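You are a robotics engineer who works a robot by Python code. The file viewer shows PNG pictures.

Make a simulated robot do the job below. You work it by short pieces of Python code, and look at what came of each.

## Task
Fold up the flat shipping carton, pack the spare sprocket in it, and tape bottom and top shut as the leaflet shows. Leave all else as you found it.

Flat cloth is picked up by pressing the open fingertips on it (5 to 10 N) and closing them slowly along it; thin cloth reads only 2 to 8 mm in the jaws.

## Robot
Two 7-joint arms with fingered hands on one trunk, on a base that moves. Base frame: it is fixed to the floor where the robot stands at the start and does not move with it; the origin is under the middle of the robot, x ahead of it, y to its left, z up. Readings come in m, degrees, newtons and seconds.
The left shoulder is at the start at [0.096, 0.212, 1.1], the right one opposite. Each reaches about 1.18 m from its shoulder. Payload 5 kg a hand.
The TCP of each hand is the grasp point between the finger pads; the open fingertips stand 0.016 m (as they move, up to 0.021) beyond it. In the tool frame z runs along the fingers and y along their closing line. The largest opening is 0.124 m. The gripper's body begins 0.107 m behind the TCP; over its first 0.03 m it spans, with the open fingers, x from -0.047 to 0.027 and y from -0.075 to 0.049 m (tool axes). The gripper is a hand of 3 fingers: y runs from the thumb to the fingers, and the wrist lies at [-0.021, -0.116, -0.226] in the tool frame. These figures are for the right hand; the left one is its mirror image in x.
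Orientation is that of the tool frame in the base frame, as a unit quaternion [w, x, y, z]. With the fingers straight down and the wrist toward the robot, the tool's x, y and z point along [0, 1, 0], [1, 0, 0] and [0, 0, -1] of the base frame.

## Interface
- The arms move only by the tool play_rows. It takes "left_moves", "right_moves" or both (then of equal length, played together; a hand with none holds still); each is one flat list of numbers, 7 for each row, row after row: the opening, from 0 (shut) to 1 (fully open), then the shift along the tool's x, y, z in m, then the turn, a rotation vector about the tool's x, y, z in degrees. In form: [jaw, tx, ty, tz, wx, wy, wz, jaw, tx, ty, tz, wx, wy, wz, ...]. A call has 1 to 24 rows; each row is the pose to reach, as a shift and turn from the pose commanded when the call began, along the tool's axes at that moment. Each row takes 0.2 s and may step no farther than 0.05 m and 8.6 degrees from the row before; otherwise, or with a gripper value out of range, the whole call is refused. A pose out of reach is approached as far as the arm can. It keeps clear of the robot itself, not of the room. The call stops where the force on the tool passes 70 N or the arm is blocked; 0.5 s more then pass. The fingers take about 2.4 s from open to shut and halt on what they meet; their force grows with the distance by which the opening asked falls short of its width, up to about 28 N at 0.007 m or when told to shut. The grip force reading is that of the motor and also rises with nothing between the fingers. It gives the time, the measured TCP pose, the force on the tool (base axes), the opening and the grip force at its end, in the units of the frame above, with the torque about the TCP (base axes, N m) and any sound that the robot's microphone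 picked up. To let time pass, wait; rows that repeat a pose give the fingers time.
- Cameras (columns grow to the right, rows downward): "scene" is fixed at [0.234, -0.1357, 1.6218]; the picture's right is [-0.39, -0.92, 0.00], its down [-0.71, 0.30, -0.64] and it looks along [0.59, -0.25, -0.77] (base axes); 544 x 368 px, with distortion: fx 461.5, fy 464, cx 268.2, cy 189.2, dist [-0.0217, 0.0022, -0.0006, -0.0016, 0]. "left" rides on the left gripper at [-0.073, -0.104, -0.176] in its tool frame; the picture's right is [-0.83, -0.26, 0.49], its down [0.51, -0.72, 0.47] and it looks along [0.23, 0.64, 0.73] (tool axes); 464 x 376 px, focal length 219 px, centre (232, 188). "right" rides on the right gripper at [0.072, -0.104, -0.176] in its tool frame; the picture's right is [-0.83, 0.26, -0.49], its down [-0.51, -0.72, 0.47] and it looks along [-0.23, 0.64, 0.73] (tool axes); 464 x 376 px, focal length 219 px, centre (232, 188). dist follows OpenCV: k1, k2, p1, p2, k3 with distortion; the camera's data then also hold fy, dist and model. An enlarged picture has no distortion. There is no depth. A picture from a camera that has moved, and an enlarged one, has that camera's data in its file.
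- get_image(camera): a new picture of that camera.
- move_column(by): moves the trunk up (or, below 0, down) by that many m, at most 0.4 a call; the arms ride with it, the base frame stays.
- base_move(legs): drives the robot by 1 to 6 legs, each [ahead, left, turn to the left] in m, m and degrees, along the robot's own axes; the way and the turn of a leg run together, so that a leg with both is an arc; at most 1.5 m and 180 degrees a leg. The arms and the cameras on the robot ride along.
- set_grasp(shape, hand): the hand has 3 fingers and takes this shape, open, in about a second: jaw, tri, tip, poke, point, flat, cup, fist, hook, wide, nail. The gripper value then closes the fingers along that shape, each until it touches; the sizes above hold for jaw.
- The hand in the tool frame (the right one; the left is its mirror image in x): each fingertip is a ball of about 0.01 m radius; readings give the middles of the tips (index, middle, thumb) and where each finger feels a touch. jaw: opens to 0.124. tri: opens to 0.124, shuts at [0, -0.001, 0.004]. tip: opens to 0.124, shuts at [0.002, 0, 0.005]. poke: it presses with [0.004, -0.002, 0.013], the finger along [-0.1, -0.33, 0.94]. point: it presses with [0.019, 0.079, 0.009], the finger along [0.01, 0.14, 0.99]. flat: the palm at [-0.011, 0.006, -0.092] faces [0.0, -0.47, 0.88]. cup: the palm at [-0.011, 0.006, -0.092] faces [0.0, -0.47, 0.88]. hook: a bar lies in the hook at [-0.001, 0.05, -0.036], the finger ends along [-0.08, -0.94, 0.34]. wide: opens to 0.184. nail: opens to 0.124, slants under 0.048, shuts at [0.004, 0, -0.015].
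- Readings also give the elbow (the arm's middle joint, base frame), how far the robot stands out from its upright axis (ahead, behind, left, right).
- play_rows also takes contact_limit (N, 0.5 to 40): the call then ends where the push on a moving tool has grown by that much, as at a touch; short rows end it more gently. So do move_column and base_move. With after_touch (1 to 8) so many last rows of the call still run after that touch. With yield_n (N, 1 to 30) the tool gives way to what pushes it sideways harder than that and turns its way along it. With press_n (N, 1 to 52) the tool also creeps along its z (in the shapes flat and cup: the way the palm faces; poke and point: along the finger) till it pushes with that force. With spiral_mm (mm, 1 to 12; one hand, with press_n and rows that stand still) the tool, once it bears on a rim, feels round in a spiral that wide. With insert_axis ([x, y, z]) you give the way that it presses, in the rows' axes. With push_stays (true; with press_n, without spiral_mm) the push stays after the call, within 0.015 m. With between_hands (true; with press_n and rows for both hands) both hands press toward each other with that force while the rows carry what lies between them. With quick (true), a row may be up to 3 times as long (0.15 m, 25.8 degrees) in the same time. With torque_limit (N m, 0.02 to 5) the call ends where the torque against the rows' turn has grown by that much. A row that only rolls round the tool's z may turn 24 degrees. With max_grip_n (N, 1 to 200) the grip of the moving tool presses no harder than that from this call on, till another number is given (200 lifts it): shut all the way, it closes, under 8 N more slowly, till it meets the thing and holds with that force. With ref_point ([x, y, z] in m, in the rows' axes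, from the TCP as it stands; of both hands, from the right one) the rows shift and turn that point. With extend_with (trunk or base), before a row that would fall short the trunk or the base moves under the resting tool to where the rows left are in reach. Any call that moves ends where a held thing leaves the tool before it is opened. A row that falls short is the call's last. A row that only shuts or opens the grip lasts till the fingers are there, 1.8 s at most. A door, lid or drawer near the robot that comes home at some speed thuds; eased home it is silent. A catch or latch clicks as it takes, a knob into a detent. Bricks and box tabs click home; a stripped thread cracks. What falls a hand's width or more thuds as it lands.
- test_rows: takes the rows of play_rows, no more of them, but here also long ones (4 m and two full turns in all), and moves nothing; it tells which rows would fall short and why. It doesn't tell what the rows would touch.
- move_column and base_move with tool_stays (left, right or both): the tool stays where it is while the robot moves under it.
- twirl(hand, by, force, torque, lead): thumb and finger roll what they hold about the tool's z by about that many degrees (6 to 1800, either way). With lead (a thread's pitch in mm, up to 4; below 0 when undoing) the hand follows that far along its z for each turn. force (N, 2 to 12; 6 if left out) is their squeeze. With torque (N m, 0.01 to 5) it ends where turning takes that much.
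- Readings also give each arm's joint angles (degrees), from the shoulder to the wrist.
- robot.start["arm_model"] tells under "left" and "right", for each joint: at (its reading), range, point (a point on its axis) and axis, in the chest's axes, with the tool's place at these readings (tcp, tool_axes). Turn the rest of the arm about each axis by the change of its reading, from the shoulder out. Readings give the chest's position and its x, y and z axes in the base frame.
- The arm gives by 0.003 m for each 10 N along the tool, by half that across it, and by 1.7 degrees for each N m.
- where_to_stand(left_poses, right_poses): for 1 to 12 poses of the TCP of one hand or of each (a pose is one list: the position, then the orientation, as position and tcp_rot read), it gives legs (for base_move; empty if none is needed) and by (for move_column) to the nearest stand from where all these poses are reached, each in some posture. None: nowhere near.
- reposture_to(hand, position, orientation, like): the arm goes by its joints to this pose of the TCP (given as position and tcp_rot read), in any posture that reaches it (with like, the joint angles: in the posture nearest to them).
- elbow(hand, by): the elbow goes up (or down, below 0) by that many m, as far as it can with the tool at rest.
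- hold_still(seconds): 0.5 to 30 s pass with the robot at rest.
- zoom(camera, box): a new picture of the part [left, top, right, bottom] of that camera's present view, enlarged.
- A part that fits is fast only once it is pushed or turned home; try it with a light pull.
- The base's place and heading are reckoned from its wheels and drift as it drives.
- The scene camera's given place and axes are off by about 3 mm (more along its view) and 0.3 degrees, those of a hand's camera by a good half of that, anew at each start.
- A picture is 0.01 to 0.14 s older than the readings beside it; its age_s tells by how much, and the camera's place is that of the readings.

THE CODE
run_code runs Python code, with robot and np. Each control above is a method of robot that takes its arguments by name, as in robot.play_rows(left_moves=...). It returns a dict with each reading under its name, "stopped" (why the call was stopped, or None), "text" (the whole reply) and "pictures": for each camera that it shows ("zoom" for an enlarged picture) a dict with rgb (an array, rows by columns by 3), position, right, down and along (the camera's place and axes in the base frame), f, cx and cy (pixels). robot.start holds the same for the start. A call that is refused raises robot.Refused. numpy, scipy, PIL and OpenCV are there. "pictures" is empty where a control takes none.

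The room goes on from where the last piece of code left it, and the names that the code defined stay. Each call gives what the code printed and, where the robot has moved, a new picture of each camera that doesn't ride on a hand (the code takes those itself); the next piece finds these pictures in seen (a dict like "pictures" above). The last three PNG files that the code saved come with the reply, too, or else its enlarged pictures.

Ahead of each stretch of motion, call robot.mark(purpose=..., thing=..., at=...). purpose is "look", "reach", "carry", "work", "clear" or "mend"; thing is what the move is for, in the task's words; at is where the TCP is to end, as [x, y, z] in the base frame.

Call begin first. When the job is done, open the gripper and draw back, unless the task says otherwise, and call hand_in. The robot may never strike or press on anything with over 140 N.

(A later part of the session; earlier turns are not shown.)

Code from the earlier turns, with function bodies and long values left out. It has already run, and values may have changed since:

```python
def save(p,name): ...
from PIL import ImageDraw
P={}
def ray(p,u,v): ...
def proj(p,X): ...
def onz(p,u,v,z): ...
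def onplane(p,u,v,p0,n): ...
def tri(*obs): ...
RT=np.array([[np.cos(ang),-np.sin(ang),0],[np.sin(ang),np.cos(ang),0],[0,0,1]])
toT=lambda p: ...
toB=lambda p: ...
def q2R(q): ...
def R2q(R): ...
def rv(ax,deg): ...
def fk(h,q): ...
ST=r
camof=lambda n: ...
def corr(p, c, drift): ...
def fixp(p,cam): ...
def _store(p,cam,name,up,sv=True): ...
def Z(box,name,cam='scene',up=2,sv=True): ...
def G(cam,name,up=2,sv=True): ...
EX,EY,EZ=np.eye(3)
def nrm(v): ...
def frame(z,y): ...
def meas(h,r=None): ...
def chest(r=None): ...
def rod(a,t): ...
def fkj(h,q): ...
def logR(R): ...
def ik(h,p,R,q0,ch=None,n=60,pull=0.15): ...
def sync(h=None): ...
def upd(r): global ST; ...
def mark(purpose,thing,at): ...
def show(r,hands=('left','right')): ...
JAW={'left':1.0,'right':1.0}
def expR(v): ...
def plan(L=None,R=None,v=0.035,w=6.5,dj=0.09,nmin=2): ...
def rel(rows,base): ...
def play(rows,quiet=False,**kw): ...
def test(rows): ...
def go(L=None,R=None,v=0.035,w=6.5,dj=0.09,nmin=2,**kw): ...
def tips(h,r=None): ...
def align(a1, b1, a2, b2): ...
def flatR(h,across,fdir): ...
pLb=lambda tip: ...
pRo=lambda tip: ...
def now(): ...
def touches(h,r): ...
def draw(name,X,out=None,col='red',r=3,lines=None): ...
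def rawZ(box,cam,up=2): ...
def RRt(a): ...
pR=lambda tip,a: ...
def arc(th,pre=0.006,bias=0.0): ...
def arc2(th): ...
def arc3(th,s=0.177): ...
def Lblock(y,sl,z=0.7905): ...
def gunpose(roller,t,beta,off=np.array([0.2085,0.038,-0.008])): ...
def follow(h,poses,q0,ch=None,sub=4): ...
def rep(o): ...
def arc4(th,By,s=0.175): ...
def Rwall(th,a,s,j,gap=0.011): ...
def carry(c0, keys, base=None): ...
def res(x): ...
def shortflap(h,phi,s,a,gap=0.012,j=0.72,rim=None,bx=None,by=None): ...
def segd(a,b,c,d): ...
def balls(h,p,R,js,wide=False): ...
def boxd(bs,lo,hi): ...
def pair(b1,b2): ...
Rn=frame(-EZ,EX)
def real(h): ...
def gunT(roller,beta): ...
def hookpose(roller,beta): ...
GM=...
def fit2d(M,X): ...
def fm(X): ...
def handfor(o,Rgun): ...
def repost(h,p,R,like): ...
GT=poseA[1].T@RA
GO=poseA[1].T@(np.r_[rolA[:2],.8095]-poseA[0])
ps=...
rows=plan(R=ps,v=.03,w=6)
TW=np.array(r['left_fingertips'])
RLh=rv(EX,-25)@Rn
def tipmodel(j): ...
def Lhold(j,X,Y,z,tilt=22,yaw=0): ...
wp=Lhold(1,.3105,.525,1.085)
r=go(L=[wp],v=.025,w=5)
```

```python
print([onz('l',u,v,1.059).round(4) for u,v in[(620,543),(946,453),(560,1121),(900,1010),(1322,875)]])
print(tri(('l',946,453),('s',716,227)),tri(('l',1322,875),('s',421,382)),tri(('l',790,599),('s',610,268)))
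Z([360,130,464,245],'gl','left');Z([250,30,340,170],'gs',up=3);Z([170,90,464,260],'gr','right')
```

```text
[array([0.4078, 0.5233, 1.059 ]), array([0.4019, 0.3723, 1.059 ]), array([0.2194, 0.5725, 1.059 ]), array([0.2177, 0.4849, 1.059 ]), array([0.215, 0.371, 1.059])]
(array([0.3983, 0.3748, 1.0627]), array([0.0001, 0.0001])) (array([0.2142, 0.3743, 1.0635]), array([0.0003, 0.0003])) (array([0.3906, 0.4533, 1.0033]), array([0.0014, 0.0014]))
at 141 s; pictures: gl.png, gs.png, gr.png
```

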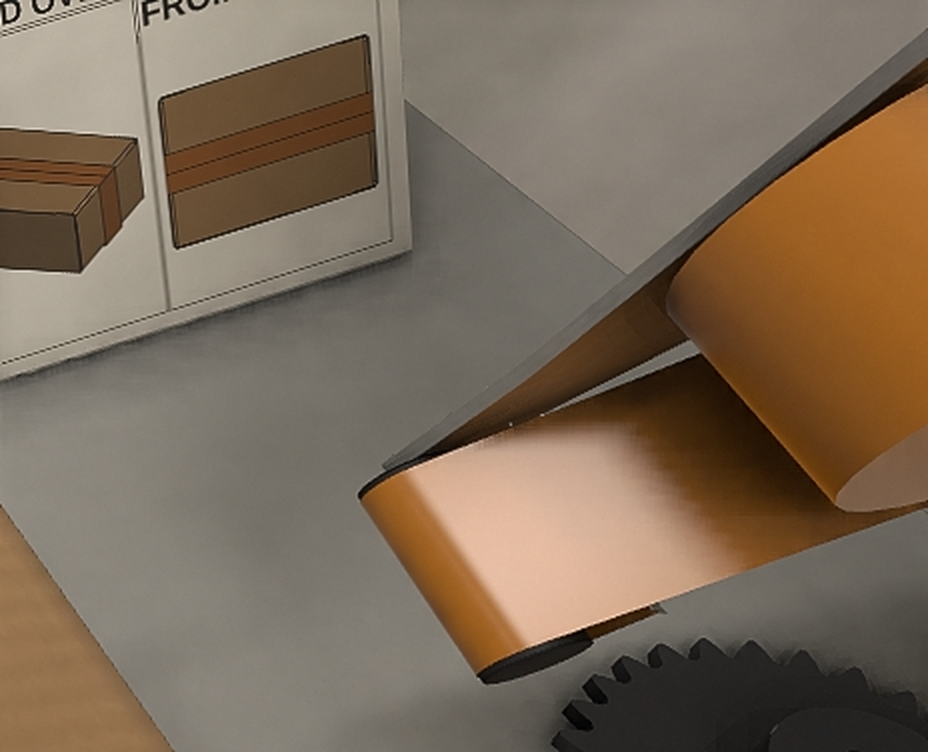

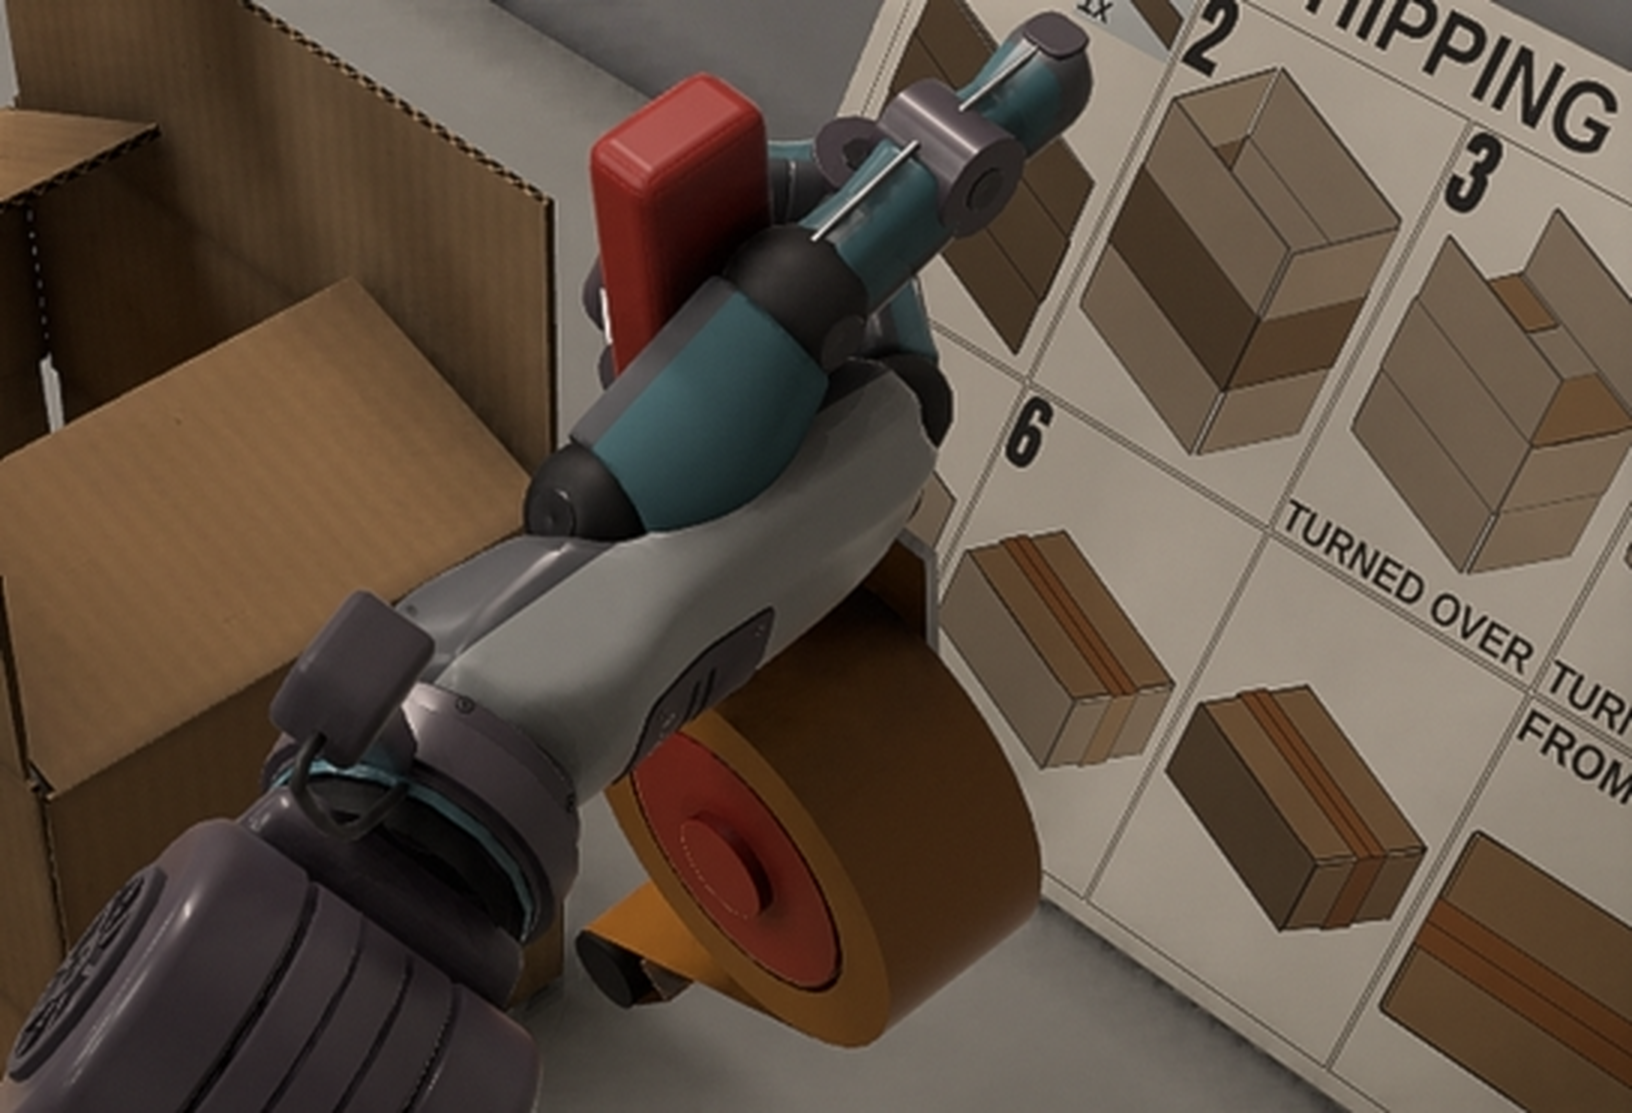

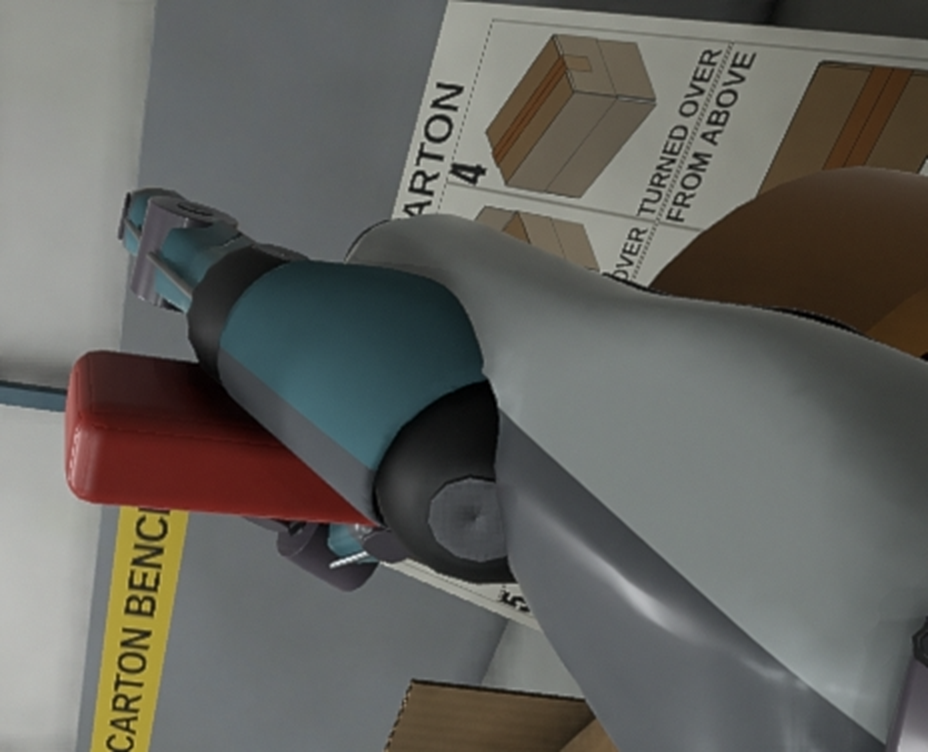

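```python
GM['end']=np.array([-.2935,-.033,0.0005]);GM['rollerfar']=np.array([0,0,.0255])
def gunwire():
    Pn=[];Ls=[]
    def ring(c,r_,n,k=24):
        i=len(Pn);Pn.extend([[c[0]+r_*np.cos(t),c[1]+r_*np.sin(t),n] for t in np.arange(k)*2*np.pi/k]);Ls.extend([(i+a,i+(a+1)%k) for a in range(k)])
    ring((0,0),.012,-.0265,12);ring((0,0),.012,.0255,12);ring(GM['hub'],.055,-.0245);ring(GM['hub'],.055,.0245);ring(GM['hub'],.0145,-.0285,12)
    i=len(Pn);Pn.extend([[u,w,n] for u in(-.2935,-.1656) for w in(-.0435,-.0225) for n in(-.0165,.0175)]);Ls.extend([(i+a,i+b) for a in range(8) for b in range(a) if bin(a^b).count('1')==1])
    i=len(Pn);Pn.extend([[-.0126,-.0253,-.0265],[-.0126,-.0253,.0255]]);Ls.append((i,i+1))
    return np.array(Pn),Ls
GW,GL=gunwire()
def drawgun(name,o,R,out=None):
    im=P[name]['im'].copy();d=ImageDraw.Draw(im);U=proj(name,GW@R.T+o)
    for a,b in GL: d.line([*U[a],*U[b]],fill='cyan',width=1)
    im.save((out or name)+'.png')
def gn(fun,x,n=12):
    for it in range(n):
        r0=fun(x);J=np.array([(fun(x+1e-6*e)-r0)/1e-6 for e in np.eye(len(x))]).T;x=x-np.linalg.lstsq(J,r0,rcond=None)[0]
    return x,fun(x)
def gunnow():
    p_,R_=meas('right');return p_+R_@GO,R_@GT
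def fitgun(ob,prior=(.03,.3)):
    o0,R0=gunnow()
    def f(x):
        R=expR(x[3:])@R0;o=o0+x[:3];out=[]
        for k,n,u,v in ob:
            X=o+R@(GM[k] if isinstance(k,str) else np.array(k));c,d=ray(n,u,v);e=(X-c)-d*((X-c)@d);out+=list(e/.001)
        return np.r_[out,x[:3]/prior[0],x[3:]/prior[1]]
    x,r_=gn(f,np.zeros(6));print('shift',x[:3],'turn',np.degrees(x[3:]).round(1),'res mm',np.linalg.norm(r_[:-6].reshape(-1,3),axis=1).round(1));return o0+x[:3],expR(x[3:])@R0
ob=[('roller','gl',537,658),('roller','gs',607,968),('hub','gs',720,868),('end','gs',677,132),('plate','gs',929,553),('blade','gl',666,612),('blade','gs',666,1000),('rollerfar','gl',413,474),([-.2915,-.0235,-.0145],'gr',76,488),([-.2915,-.0425,-.0145],'gr',80,428),([-.2915,-.0425,.0155],'gr',84,358)]
og,Rgn=fitgun(ob);print(og,Rgn)
for n in('gl','gs','gr'): drawgun(n,og,Rgn)
```

```text
shift [ 0.0322 -0.0132 -0.0023] turn [ -1.6 -10.5  -4. ] res mm [0.9 1.2 0.4 1.6 0.3 1.8 1.2 0.4 3.2 2.5 2.1]
[0.3374 0.2548 0.9295] [[ 0.1857  0.0562  0.981 ]
 [ 0.0587  0.9959 -0.0681]
 [-0.9809  0.0703  0.1816]]
at 141 s; pictures: gl.png, gs.png, gr.png
```

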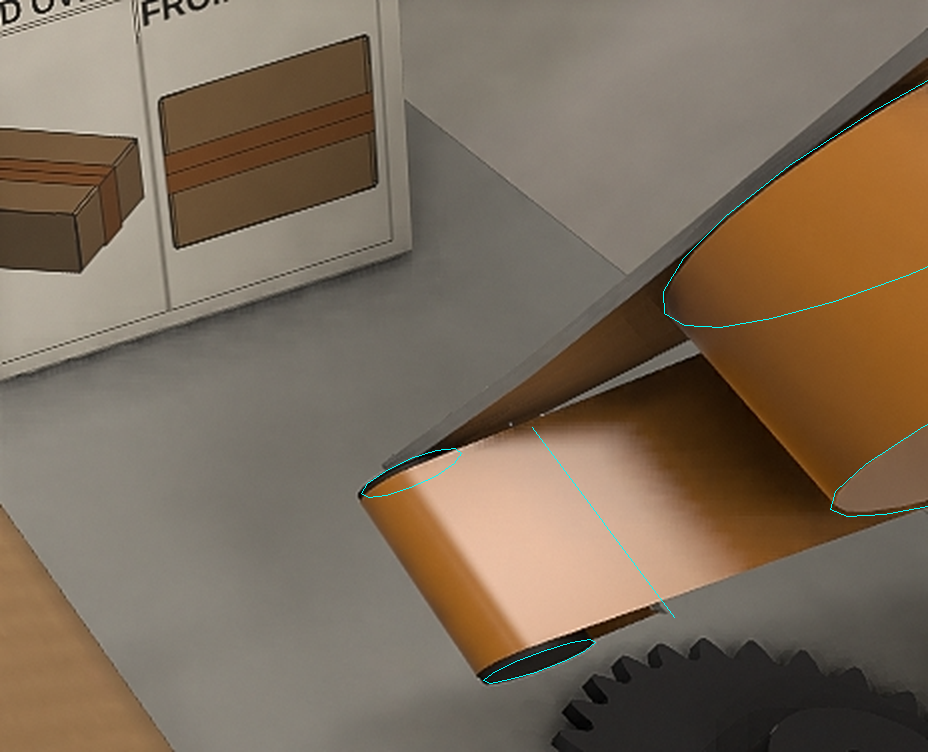

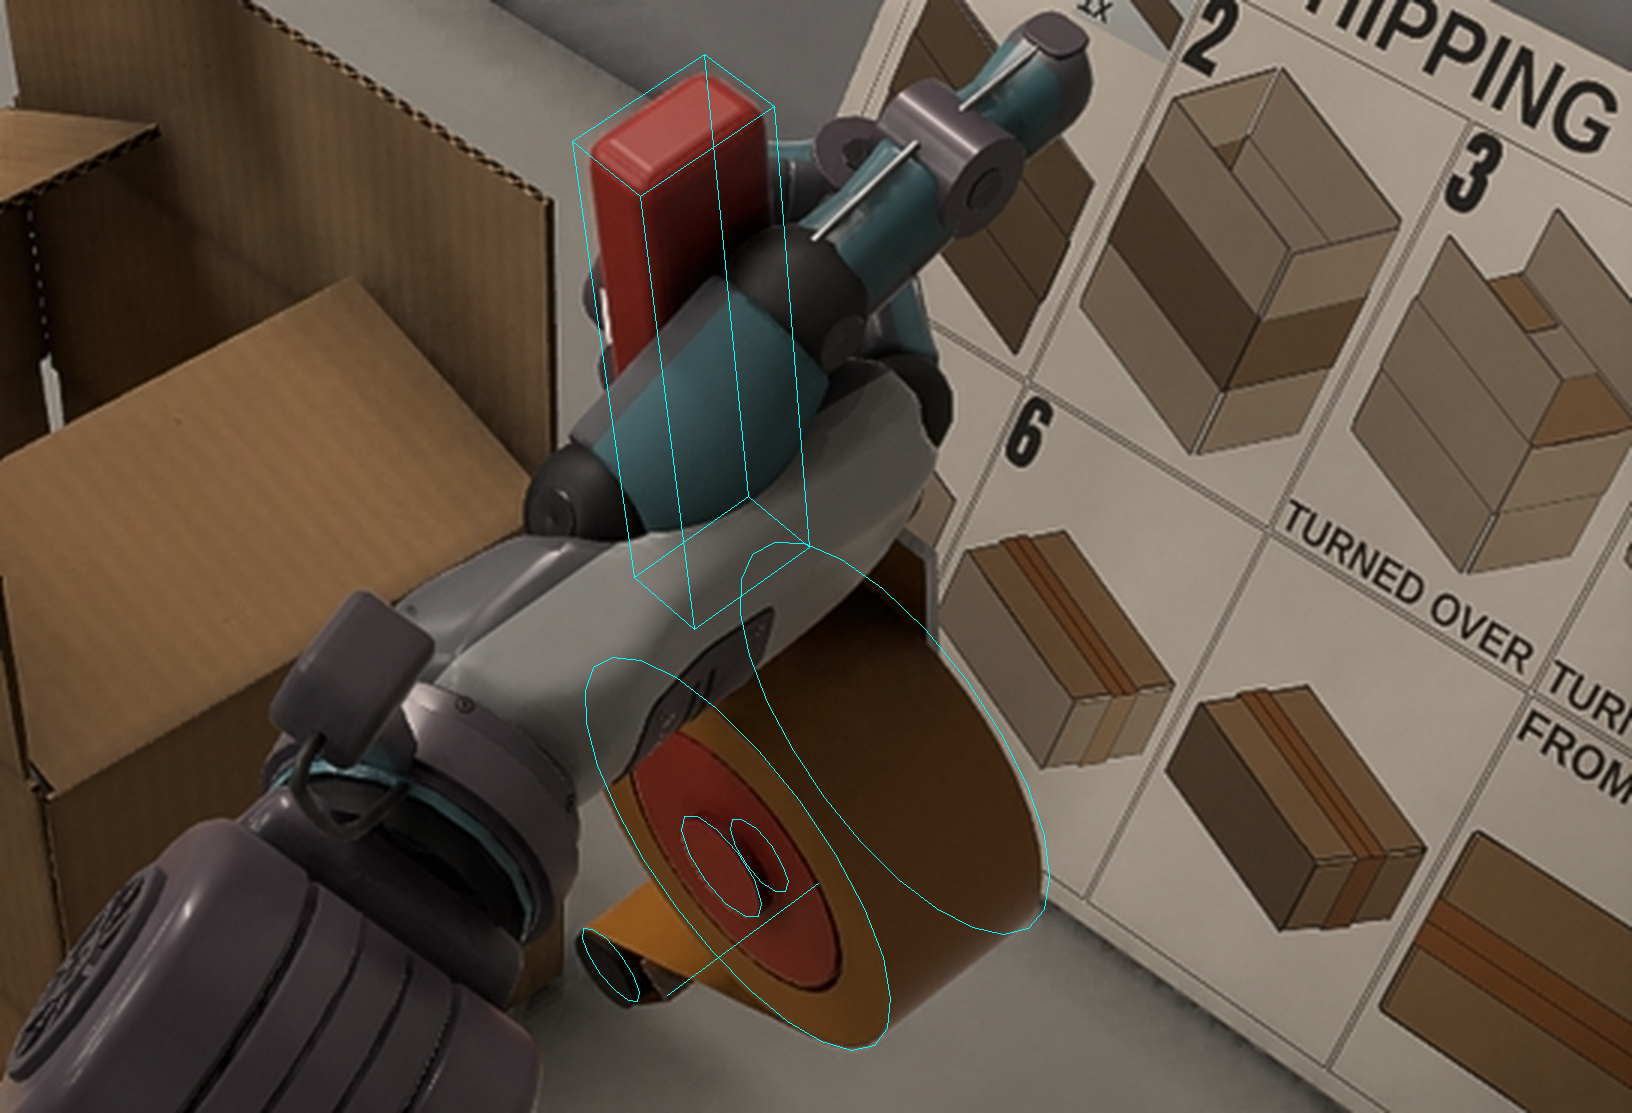

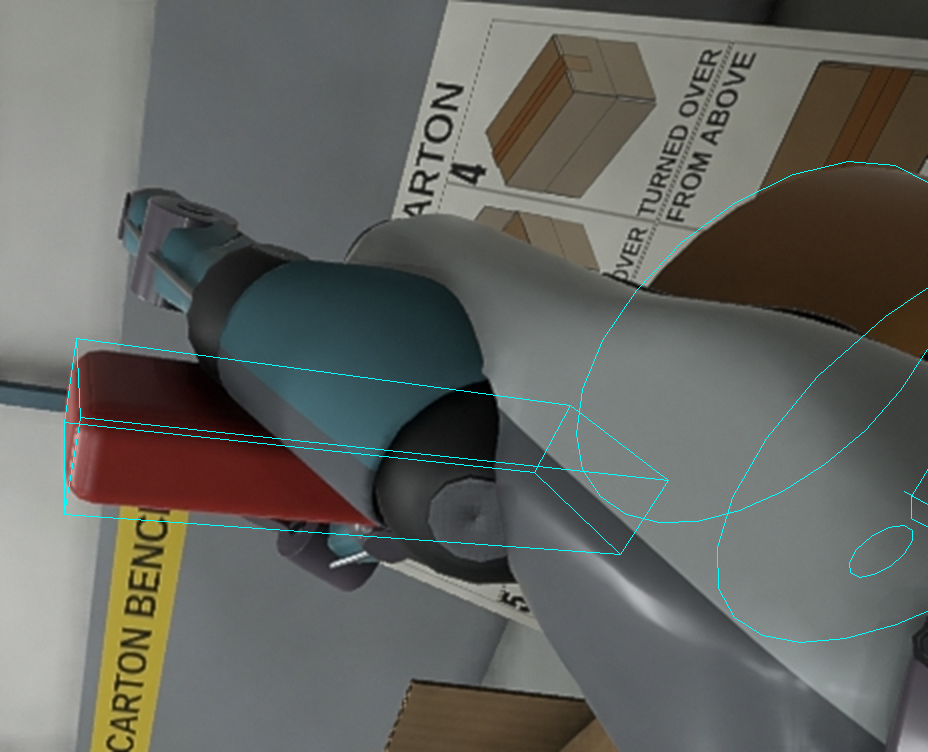

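```python
p_,R_=meas('right');GT=R_.T@Rgn;GO=R_.T@(og-p_)
def longflap(phi,s,X,Y,rim=0.9715,dz=0):
    t=np.radians(phi);half=0.0905-s*np.sin(t)+0.012*np.cos(t);j=min(1,2*(half-0.0102)/0.1823)
    return Lhold(j,X,Y,rim+s*np.cos(t)+0.012*np.sin(t)+dz)
sync('left')
mark('work','long flaps of the carton',longflap(45,.068,.3105,.525)[0])
r=go(L=[Lhold(1,.3135,.525,1.066),Lhold(1,.3130,.525,1.051)],v=.008,contact_limit=4);print(tips('left'),touches('left',r))
if r['stopped'] is None:
    r=go(L=[longflap(15,.076,.312,.525),longflap(30,.072,.311,.525),longflap(45,.068,.3105,.525)],v=.008,dj=.05);print(tips('left'),touches('left',r))
G('left','l',2);Z([100,0,340,200],'s')
```

```text
t 142.2 stopped: stopped in row 4 (left hand): the force on the tool changed by as much as was asked; the commanded pose now lies on the row's line, as far along as the tool got {'left_touch': [None, None, [0.0033, -0.0987, -0.0111]], 'right_touch': [[0.0126, -0.0008, -0.0599], [-0.012, -0.0022, -0.0711], [0.0261, -0.0116, -0.0853]], "left joints allow a turn about the tool's z of": [220.0, -110.0], 'stopped in row 4 (left hand)': "the force on the tool changed by as much as was asked; the commanded pose now lies on the row's line, as far along as the tool got"}
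  left [0.3136 0.5111 1.057 ] dev [0. 0. 0.] [0. 0. 0.] F [0.4 0.7 1.1] M [0.01 0.12 0.01] w 0.1838 g 0.0 q [ 76  26 -50 106  37 -81  66]
[[0.4135 0.5105 1.0819]
 [0.4154 0.5329 1.0728]
 [0.2086 0.5178 1.0718]] [None, None, [0.2146, 0.5182, 1.0623]]
at 142 s; pictures: scene, l.png, s.png
```

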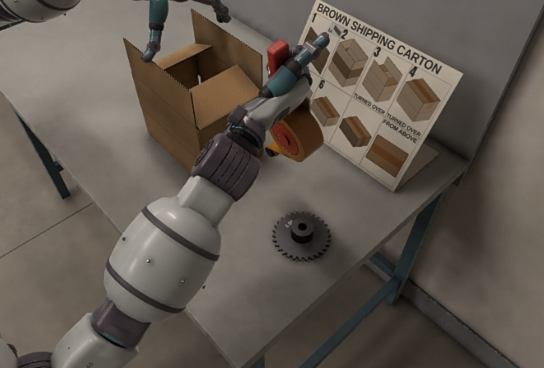

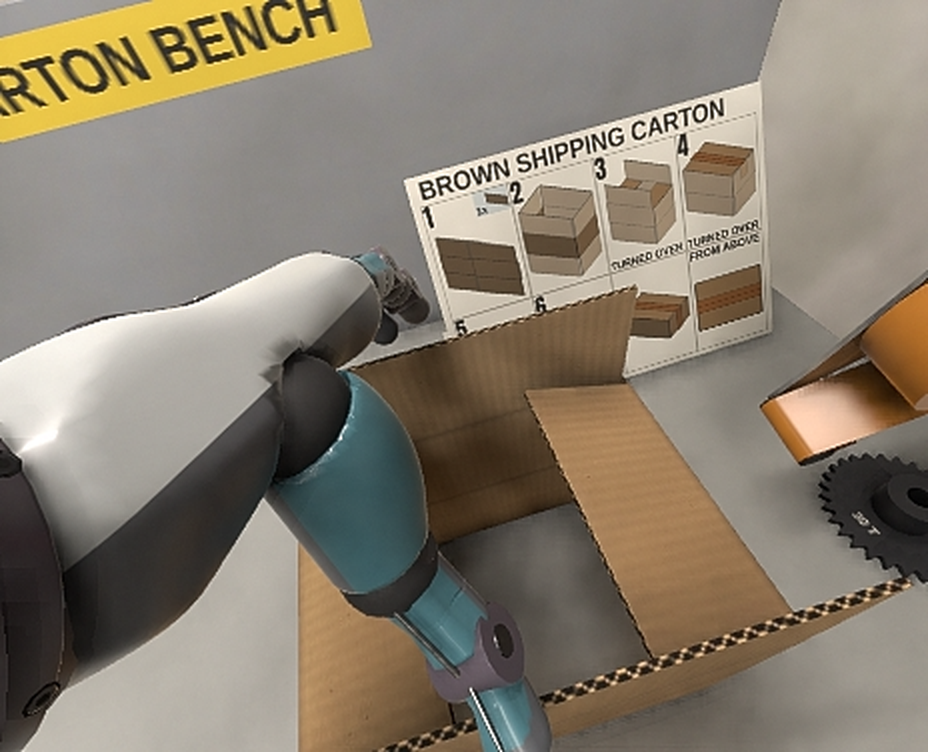

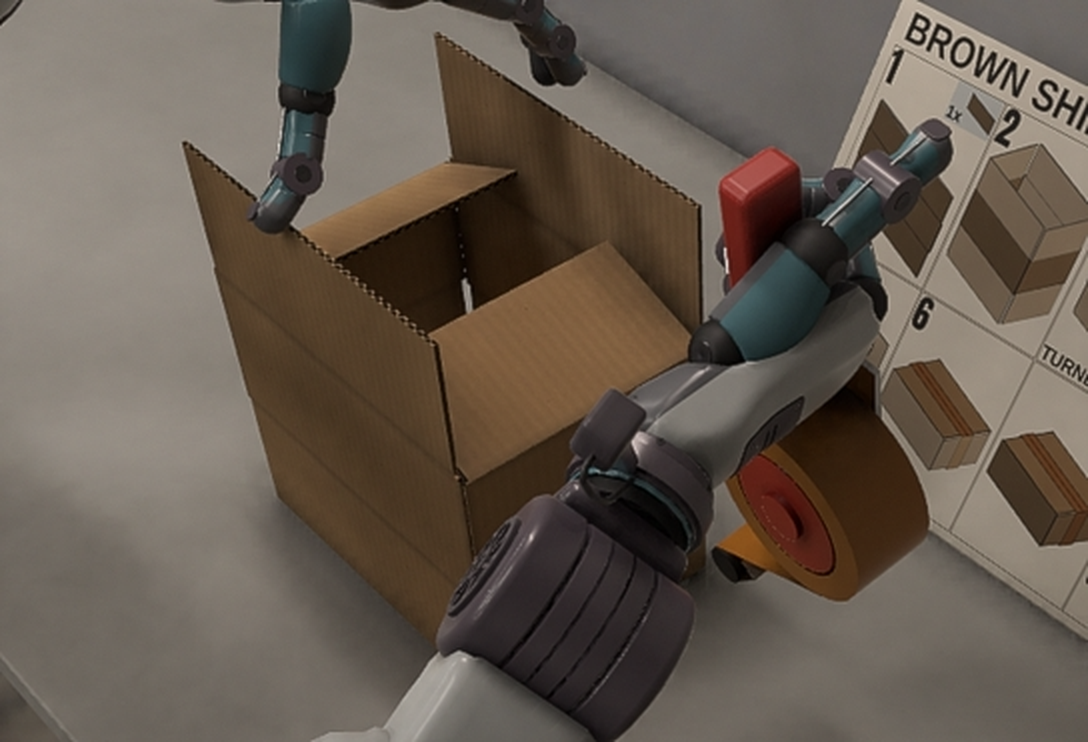

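```python
r=go(L=[Lhold(1,.3115,.525,1.0665),longflap(6,.092,.3115,.525),longflap(16,.087,.311,.525),longflap(30,.079,.311,.525),longflap(45,.070,.3105,.525)],v=.006,dj=.045);print(tips('left'),touches('left',r))
G('left','l',2);Z([100,0,340,200],'s')
```

```text
t 145.5 stopped: None {'left_touch': [[-0.0093, 0.088, 0.0047], [0.0181, 0.0916, -0.0065], [0.0007, -0.0777, -0.0203]], 'right_touch': [[0.0129, -0.0007, -0.0594], [-0.0121, -0.0019, -0.0708], [0.0256, -0.0114, -0.0853]], "left joints allow a turn about the tool's z of": [220.0, -110.0]}
  left [0.3078 0.5199 1.0539] dev [-2.   0.  17.2] [-0.7 -1.3 -0.3] F [-0.8  0.5 30.6] M [ 0.04 -0.22 -0.02] w 0.1634 g 4.6 q [ 73  27 -50 108  33 -78  66]
[[0.3883 0.5096 1.0687]
 [0.4016 0.5378 1.0689]
 [0.2091 0.5231 1.0581]] [[0.3953, 0.5091, 1.0628], [0.3991, 0.5387, 1.0629], [0.2286, 0.5287, 1.0637]]
at 146 s; pictures: scene, l.png, s.png
```

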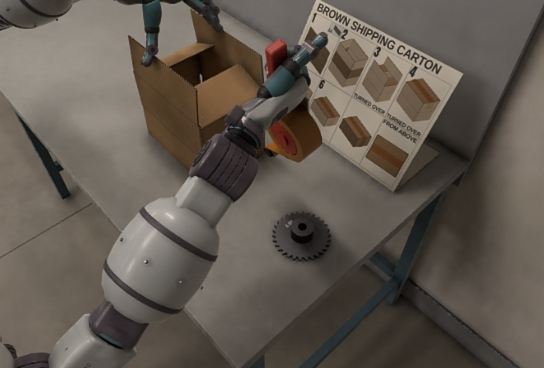

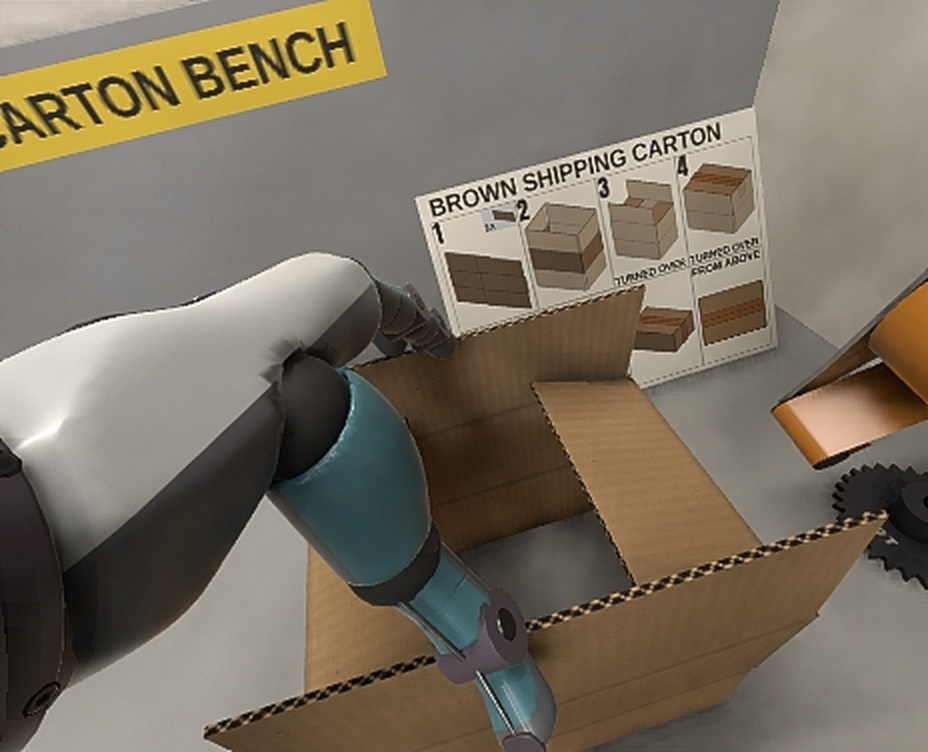

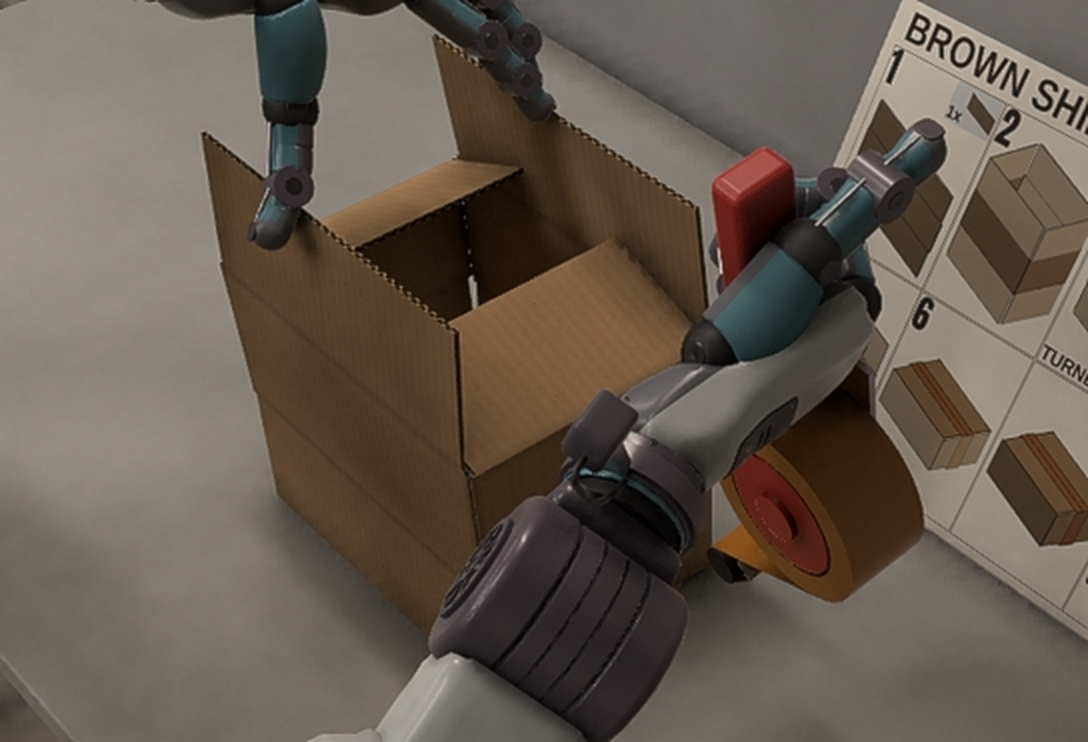

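```python
mark('mend','long flaps of the carton',[.311,.51,1.08])
r=go(L=[Lhold(.8,.311,.525,1.07),Lhold(.78,.311,.52,1.10)],v=.012,dj=.08);print(tips('left'),r['left_fingertips']);show(r,['right'])
G('left','l',2);Z([100,0,340,200],'s')
```

```text
t 147.9 stopped: None {'right_touch': [[0.0133, -0.001, -0.0602], [-0.0112, -0.0016, -0.071], [0.0261, -0.0101, -0.0845]], "left joints allow a turn about the tool's z of": [220.0, -110.0]}
  left [0.3116 0.5114 1.1024] dev [ 0.7 -1.3  0.5] [-0.4 -0.4 -0. ] F [ 0.2 -1.1 -0.5] M [-0.03 -0.03 -0.01] w 0.1469 g 0.7 q [ 78  25 -48 107  38 -84  66]
[[0.3904 0.5051 1.1105]
 [0.3946 0.5259 1.1026]
 [0.2295 0.5131 1.1007]] [[-0.0071, 0.0791, -0.0007], [0.0152, 0.0829, -0.0011], [0.0003, -0.0821, -0.0036]]
t 147.9 stopped: None {'right_touch': [[0.0133, -0.001, -0.0602], [-0.0112, -0.0016, -0.071], [0.0261, -0.0101, -0.0845]], "left joints allow a turn about the tool's z of": [220.0, -110.0]}
  right [0.33   0.2731 1.1793] dev [-1.4 -1.9  3.1] [ 0.3  0.1 -0.2] F [-0.6  0.  -3.6] M [ 0.34 -0.09 -0.02] w 0.0032 g 28.3 q [ 34  29   2 108  74 -24  78]
at 148 s; pictures: scene, l.png, s.png
```

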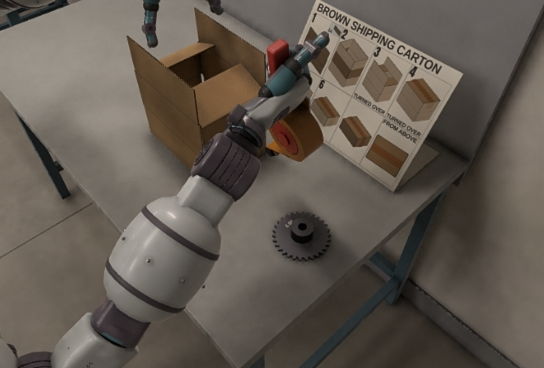

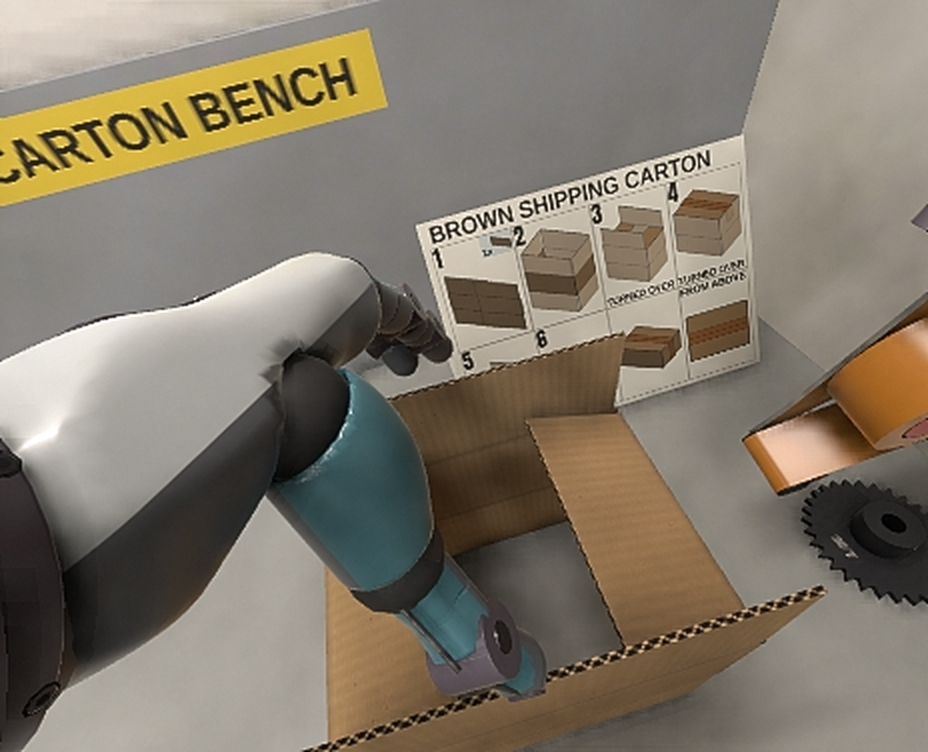

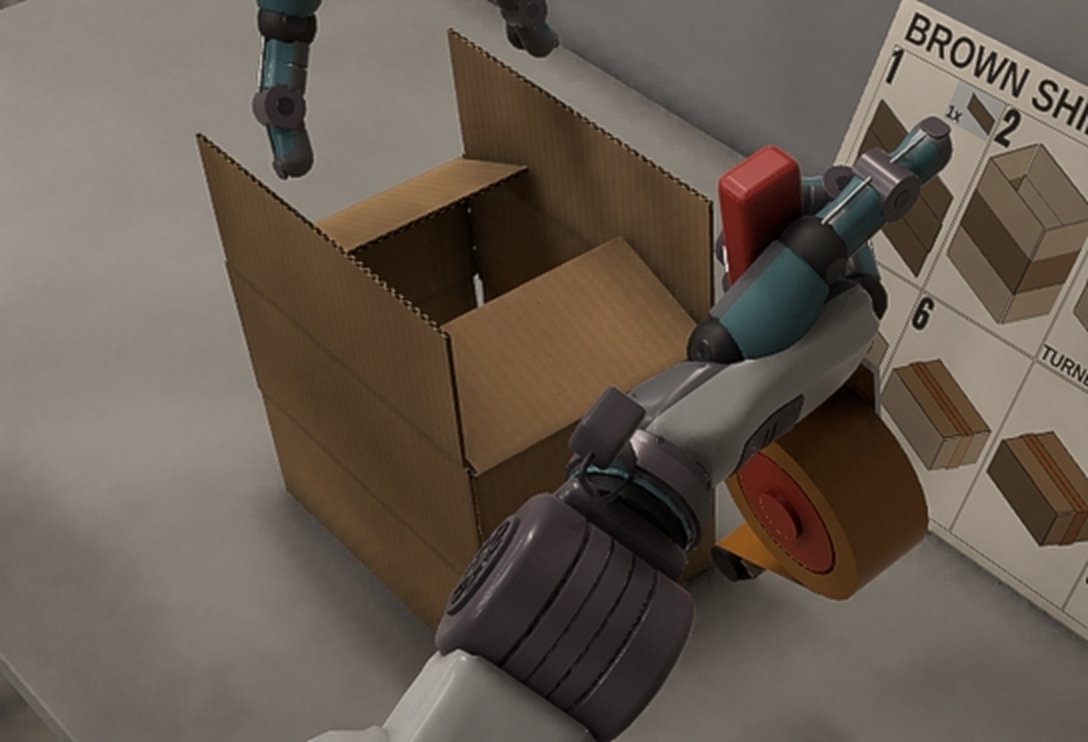

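```python
print([onz('s',u,v,.972).round(4) for u,v in[(468,473),(464,157),(225,261)]],onz('s',287,490,.78),onz('l',617,411,.972))
print(tri(('l',625,334),('s',711,202)),tri(('l',824,590),('s',447,335)),[onz('s',u,v,1.0625).round(4) for u,v in[(199,135),(450,31)]])
RLs=frame(-EZ,-EY)
def bothshort(phi,s,X,Y,rim=0.9715):
    t=np.radians(phi);half=0.131-s*np.sin(t)+0.012*np.cos(t);j=min(1,2*(half-0.0102)/0.1823);m_,t_=tipmodel(j)
    return (np.array([X,Y,rim+s*np.cos(t)+0.012*np.sin(t)])-RLs@[0.003,0,(m_[2]+t_[2])/2],RLs,j)
for k in((70,.06),(90,.06),(120,.06),(140,.06)): print(bothshort(*k,.317,.5)[0::2])
rows=plan(L=[(np.array([.317,.505,1.10]),rv(EZ,-60)@rv(EX,-8)@Rn,.74),(np.array([.317,.501,1.07]),RLs,.72),(np.array([.317,.501,1.025]),RLs,.72)],v=.025,w=7);test(rows)
o=follow('left',[bothshort(140,.06,.317,.5)[:2]],ST['left_joint angles']);rep(o);print(pair(balls('left',*bothshort(140,.06,.317,.5)[:2],o[0][3]),real('right')))
```

```text
[array([0.2205, 0.3717, 0.972 ]), array([0.4092, 0.6268, 0.972 ]), array([0.2272, 0.6352, 0.972 ])] [0.2255 0.631  0.78  ] [0.4032 0.3685 0.972 ]
(array([0.4042, 0.3713, 1.063 ]), array([0.0003, 0.0003])) (array([0.2237, 0.3757, 1.0633]), array([0.0002, 0.0002])) [array([0.2295, 0.6293, 1.0625]), array([0.4104, 0.6251, 1.0625])]
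(array([0.314 , 0.5   , 1.0037]), np.float64(0.7517573721640542))
(array([0.314 , 0.5   , 0.9873]), np.float64(0.667032364234778))
(array([0.314 , 0.5   , 0.9552]), np.float64(0.6893963332192397))
(array([0.314 , 0.5   , 0.9313]), np.float64(0.8013188162521109))
test 17 rows: every row is in reach
left fingertips at the last pose, as now bent (base frame): [[1.021, -0.35, 1.026], [1.026, -0.372, 1.028], [1.176, -0.303, 1.028]]
     [ 87.  23. -68.  77.  91. -68. -44.] err 0.000 m 45 elb [0.02 0.93 1.13] wr [0.34 0.62 1.16]
0.20951371308188
at 148 s; pictures: scene
```

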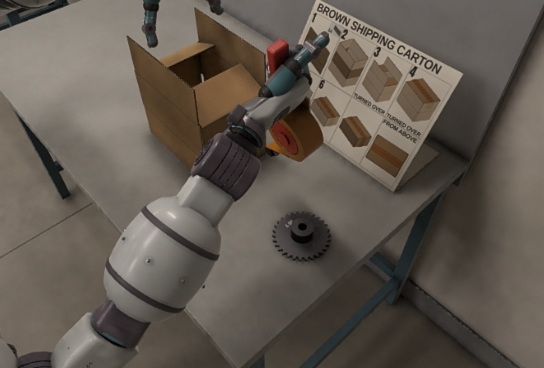

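```python
mark('mend','short flaps of the carton',bothshort(143,.06,.3155,.5005)[0])
r=go(L=[(np.array([.315,.505,1.10]),rv(EZ,-60)@rv(EX,-8)@Rn,.76),(np.array([.313,.501,1.065]),RLs,.75),bothshort(70,.06,.3155,.5005),bothshort(90,.06,.3155,.5005),bothshort(112,.06,.3155,.5005)],v=.02,w=7,dj=.05)
print(tips('left'),touches('left',r))
r=go(L=[bothshort(128,.06,.3155,.5005),bothshort(143,.06,.3155,.5005)],v=.004,dj=.03,contact_limit=6);print(tips('left'),touches('left',r))
G('left','l',2);Z([100,0,340,200],'s')
```

```text
t 152.6 stopped: None {'left_touch': [None, [0.0111, 0.0676, 0.017], [-0.0032, -0.064, 0.0168]], 'right_touch': [[0.0126, -0.0006, -0.0599], [-0.0117, -0.002, -0.0713], [0.0261, -0.0113, -0.0853]], "left joints allow a turn about the tool's z of": [130.0, -130.0]}
  left [0.3141 0.4972 0.9672] dev [ 1.6 -3.3  3.2] [-0.6 -0.3  0. ] F [-0.3 -1.3  4.2] M [-0.07  0.01 -0.05] w 0.1156 g 4.8 q [ 82  20 -55  78  82 -77 -43]
[[0.3062 0.4362 0.9611]
 [0.3303 0.4309 0.9622]
 [0.3141 0.5513 0.9599]] [None, [0.3253, 0.4295, 0.951], [0.311, 0.5611, 0.9497]]
t 155.5 stopped: None {'left_touch': [None, [0.0104, 0.0874, 0.0052], [0.0064, -0.0923, 0.0041]], 'right_touch': [[0.0128, -0.001, -0.0597], [-0.0109, -0.0026, -0.0708], [0.0263, -0.0105, -0.0848]], "left joints allow a turn about the tool's z of": [130.0, -130.0]}
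  left [0.3144 0.4993 0.9301] dev [ 1.9 -1.2  2.3] [-0.4 -0.4 -0.3] F [0.7 0.9 3.3] M [ 0.06 -0.06  0.04] w 0.1544 g 21.9 q [ 79  20 -56  77  81 -75 -45]
[[0.3061 0.4193 0.9329]
 [0.3302 0.4141 0.9352]
 [0.3157 0.5813 0.9351]] [None, [0.3243, 0.4118, 0.9256], [0.3213, 0.5915, 0.9254]]
at 156 s; pictures: scene, l.png, s.png
```

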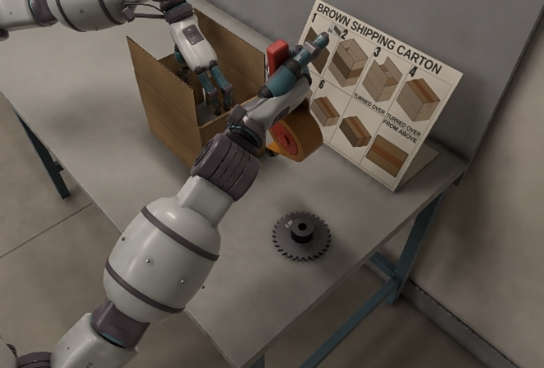

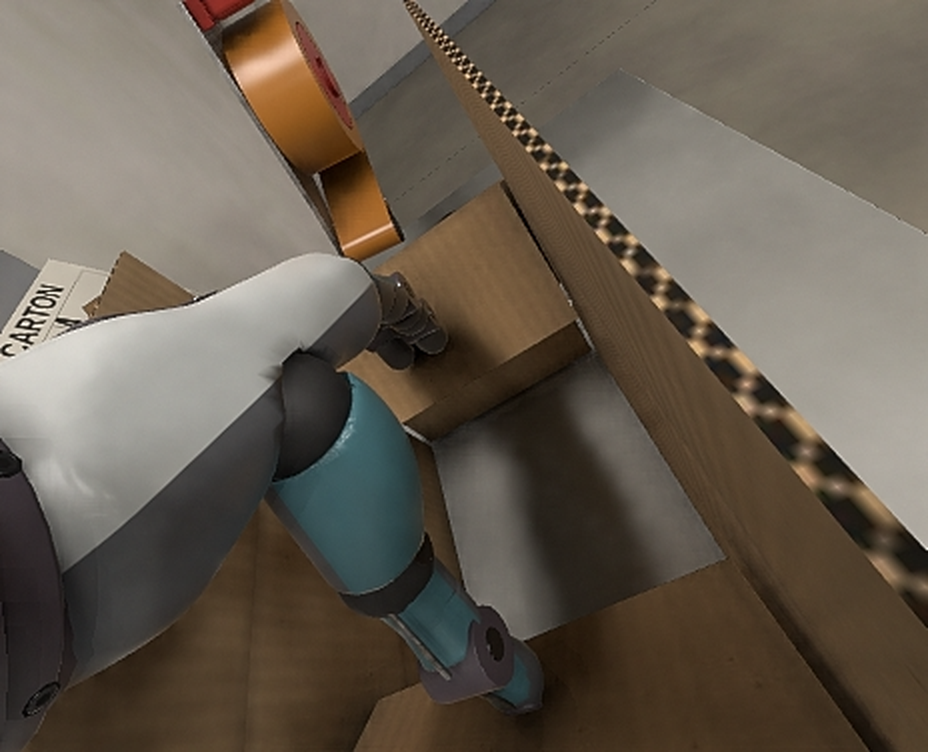

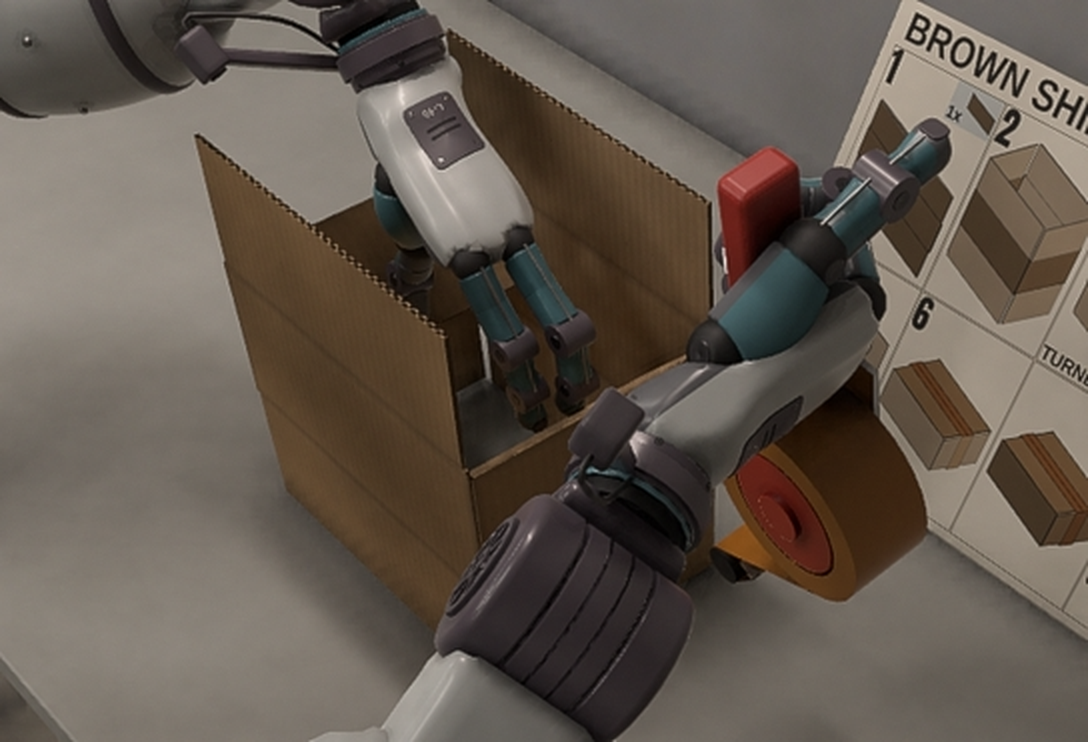

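```python
r=upd(robot.hold_still(seconds=6));print(np.array(r['left_mean force'])@RT,r['left_gripper_force'],touches('left',r))
mark('mend','long flaps of the carton',[.315,.51,1.08])
r=go(L=[bothshort(115,.06,.3155,.5005),(np.array([.313,.501,1.02]),RLs,.75),(np.array([.313,.503,1.075]),rv(EZ,10)@RLs,.8),Lhold(1,.3135,.525,1.09)],v=.022,w=7,dj=.06);print(tips('left'))
G('left','l',3);Z([100,0,340,200],'s')
```

```text
[0.2407 0.1691 1.96  ] 0.3 [[0.2991, 0.4076, 0.9246], [0.3235, 0.4092, 0.9214], [0.3085, 0.5893, 0.9243]]
t 166.6 stopped: None {'right_touch': [[0.0132, -0.0008, -0.0605], [-0.0117, -0.0019, -0.0716], [0.0266, -0.0103, -0.0854]], "left joints allow a turn about the tool's z of": [220.0, -110.0]}
  left [0.3147 0.5093 1.0759] dev [ 0.6 -2.  -0. ] [-0.2 -0.2 -0.2] F [ 0.2 -0.4 -0.8] M [ 0.01  0.02 -0.02] w 0.1821 g 0.1 q [ 75  24 -48 106  37 -82  64]
[[0.4133 0.5079 1.1013]
 [0.4151 0.5303 1.0906]
 [0.2113 0.5165 1.0886]]
at 167 s; pictures: scene, l.png, s.png
```

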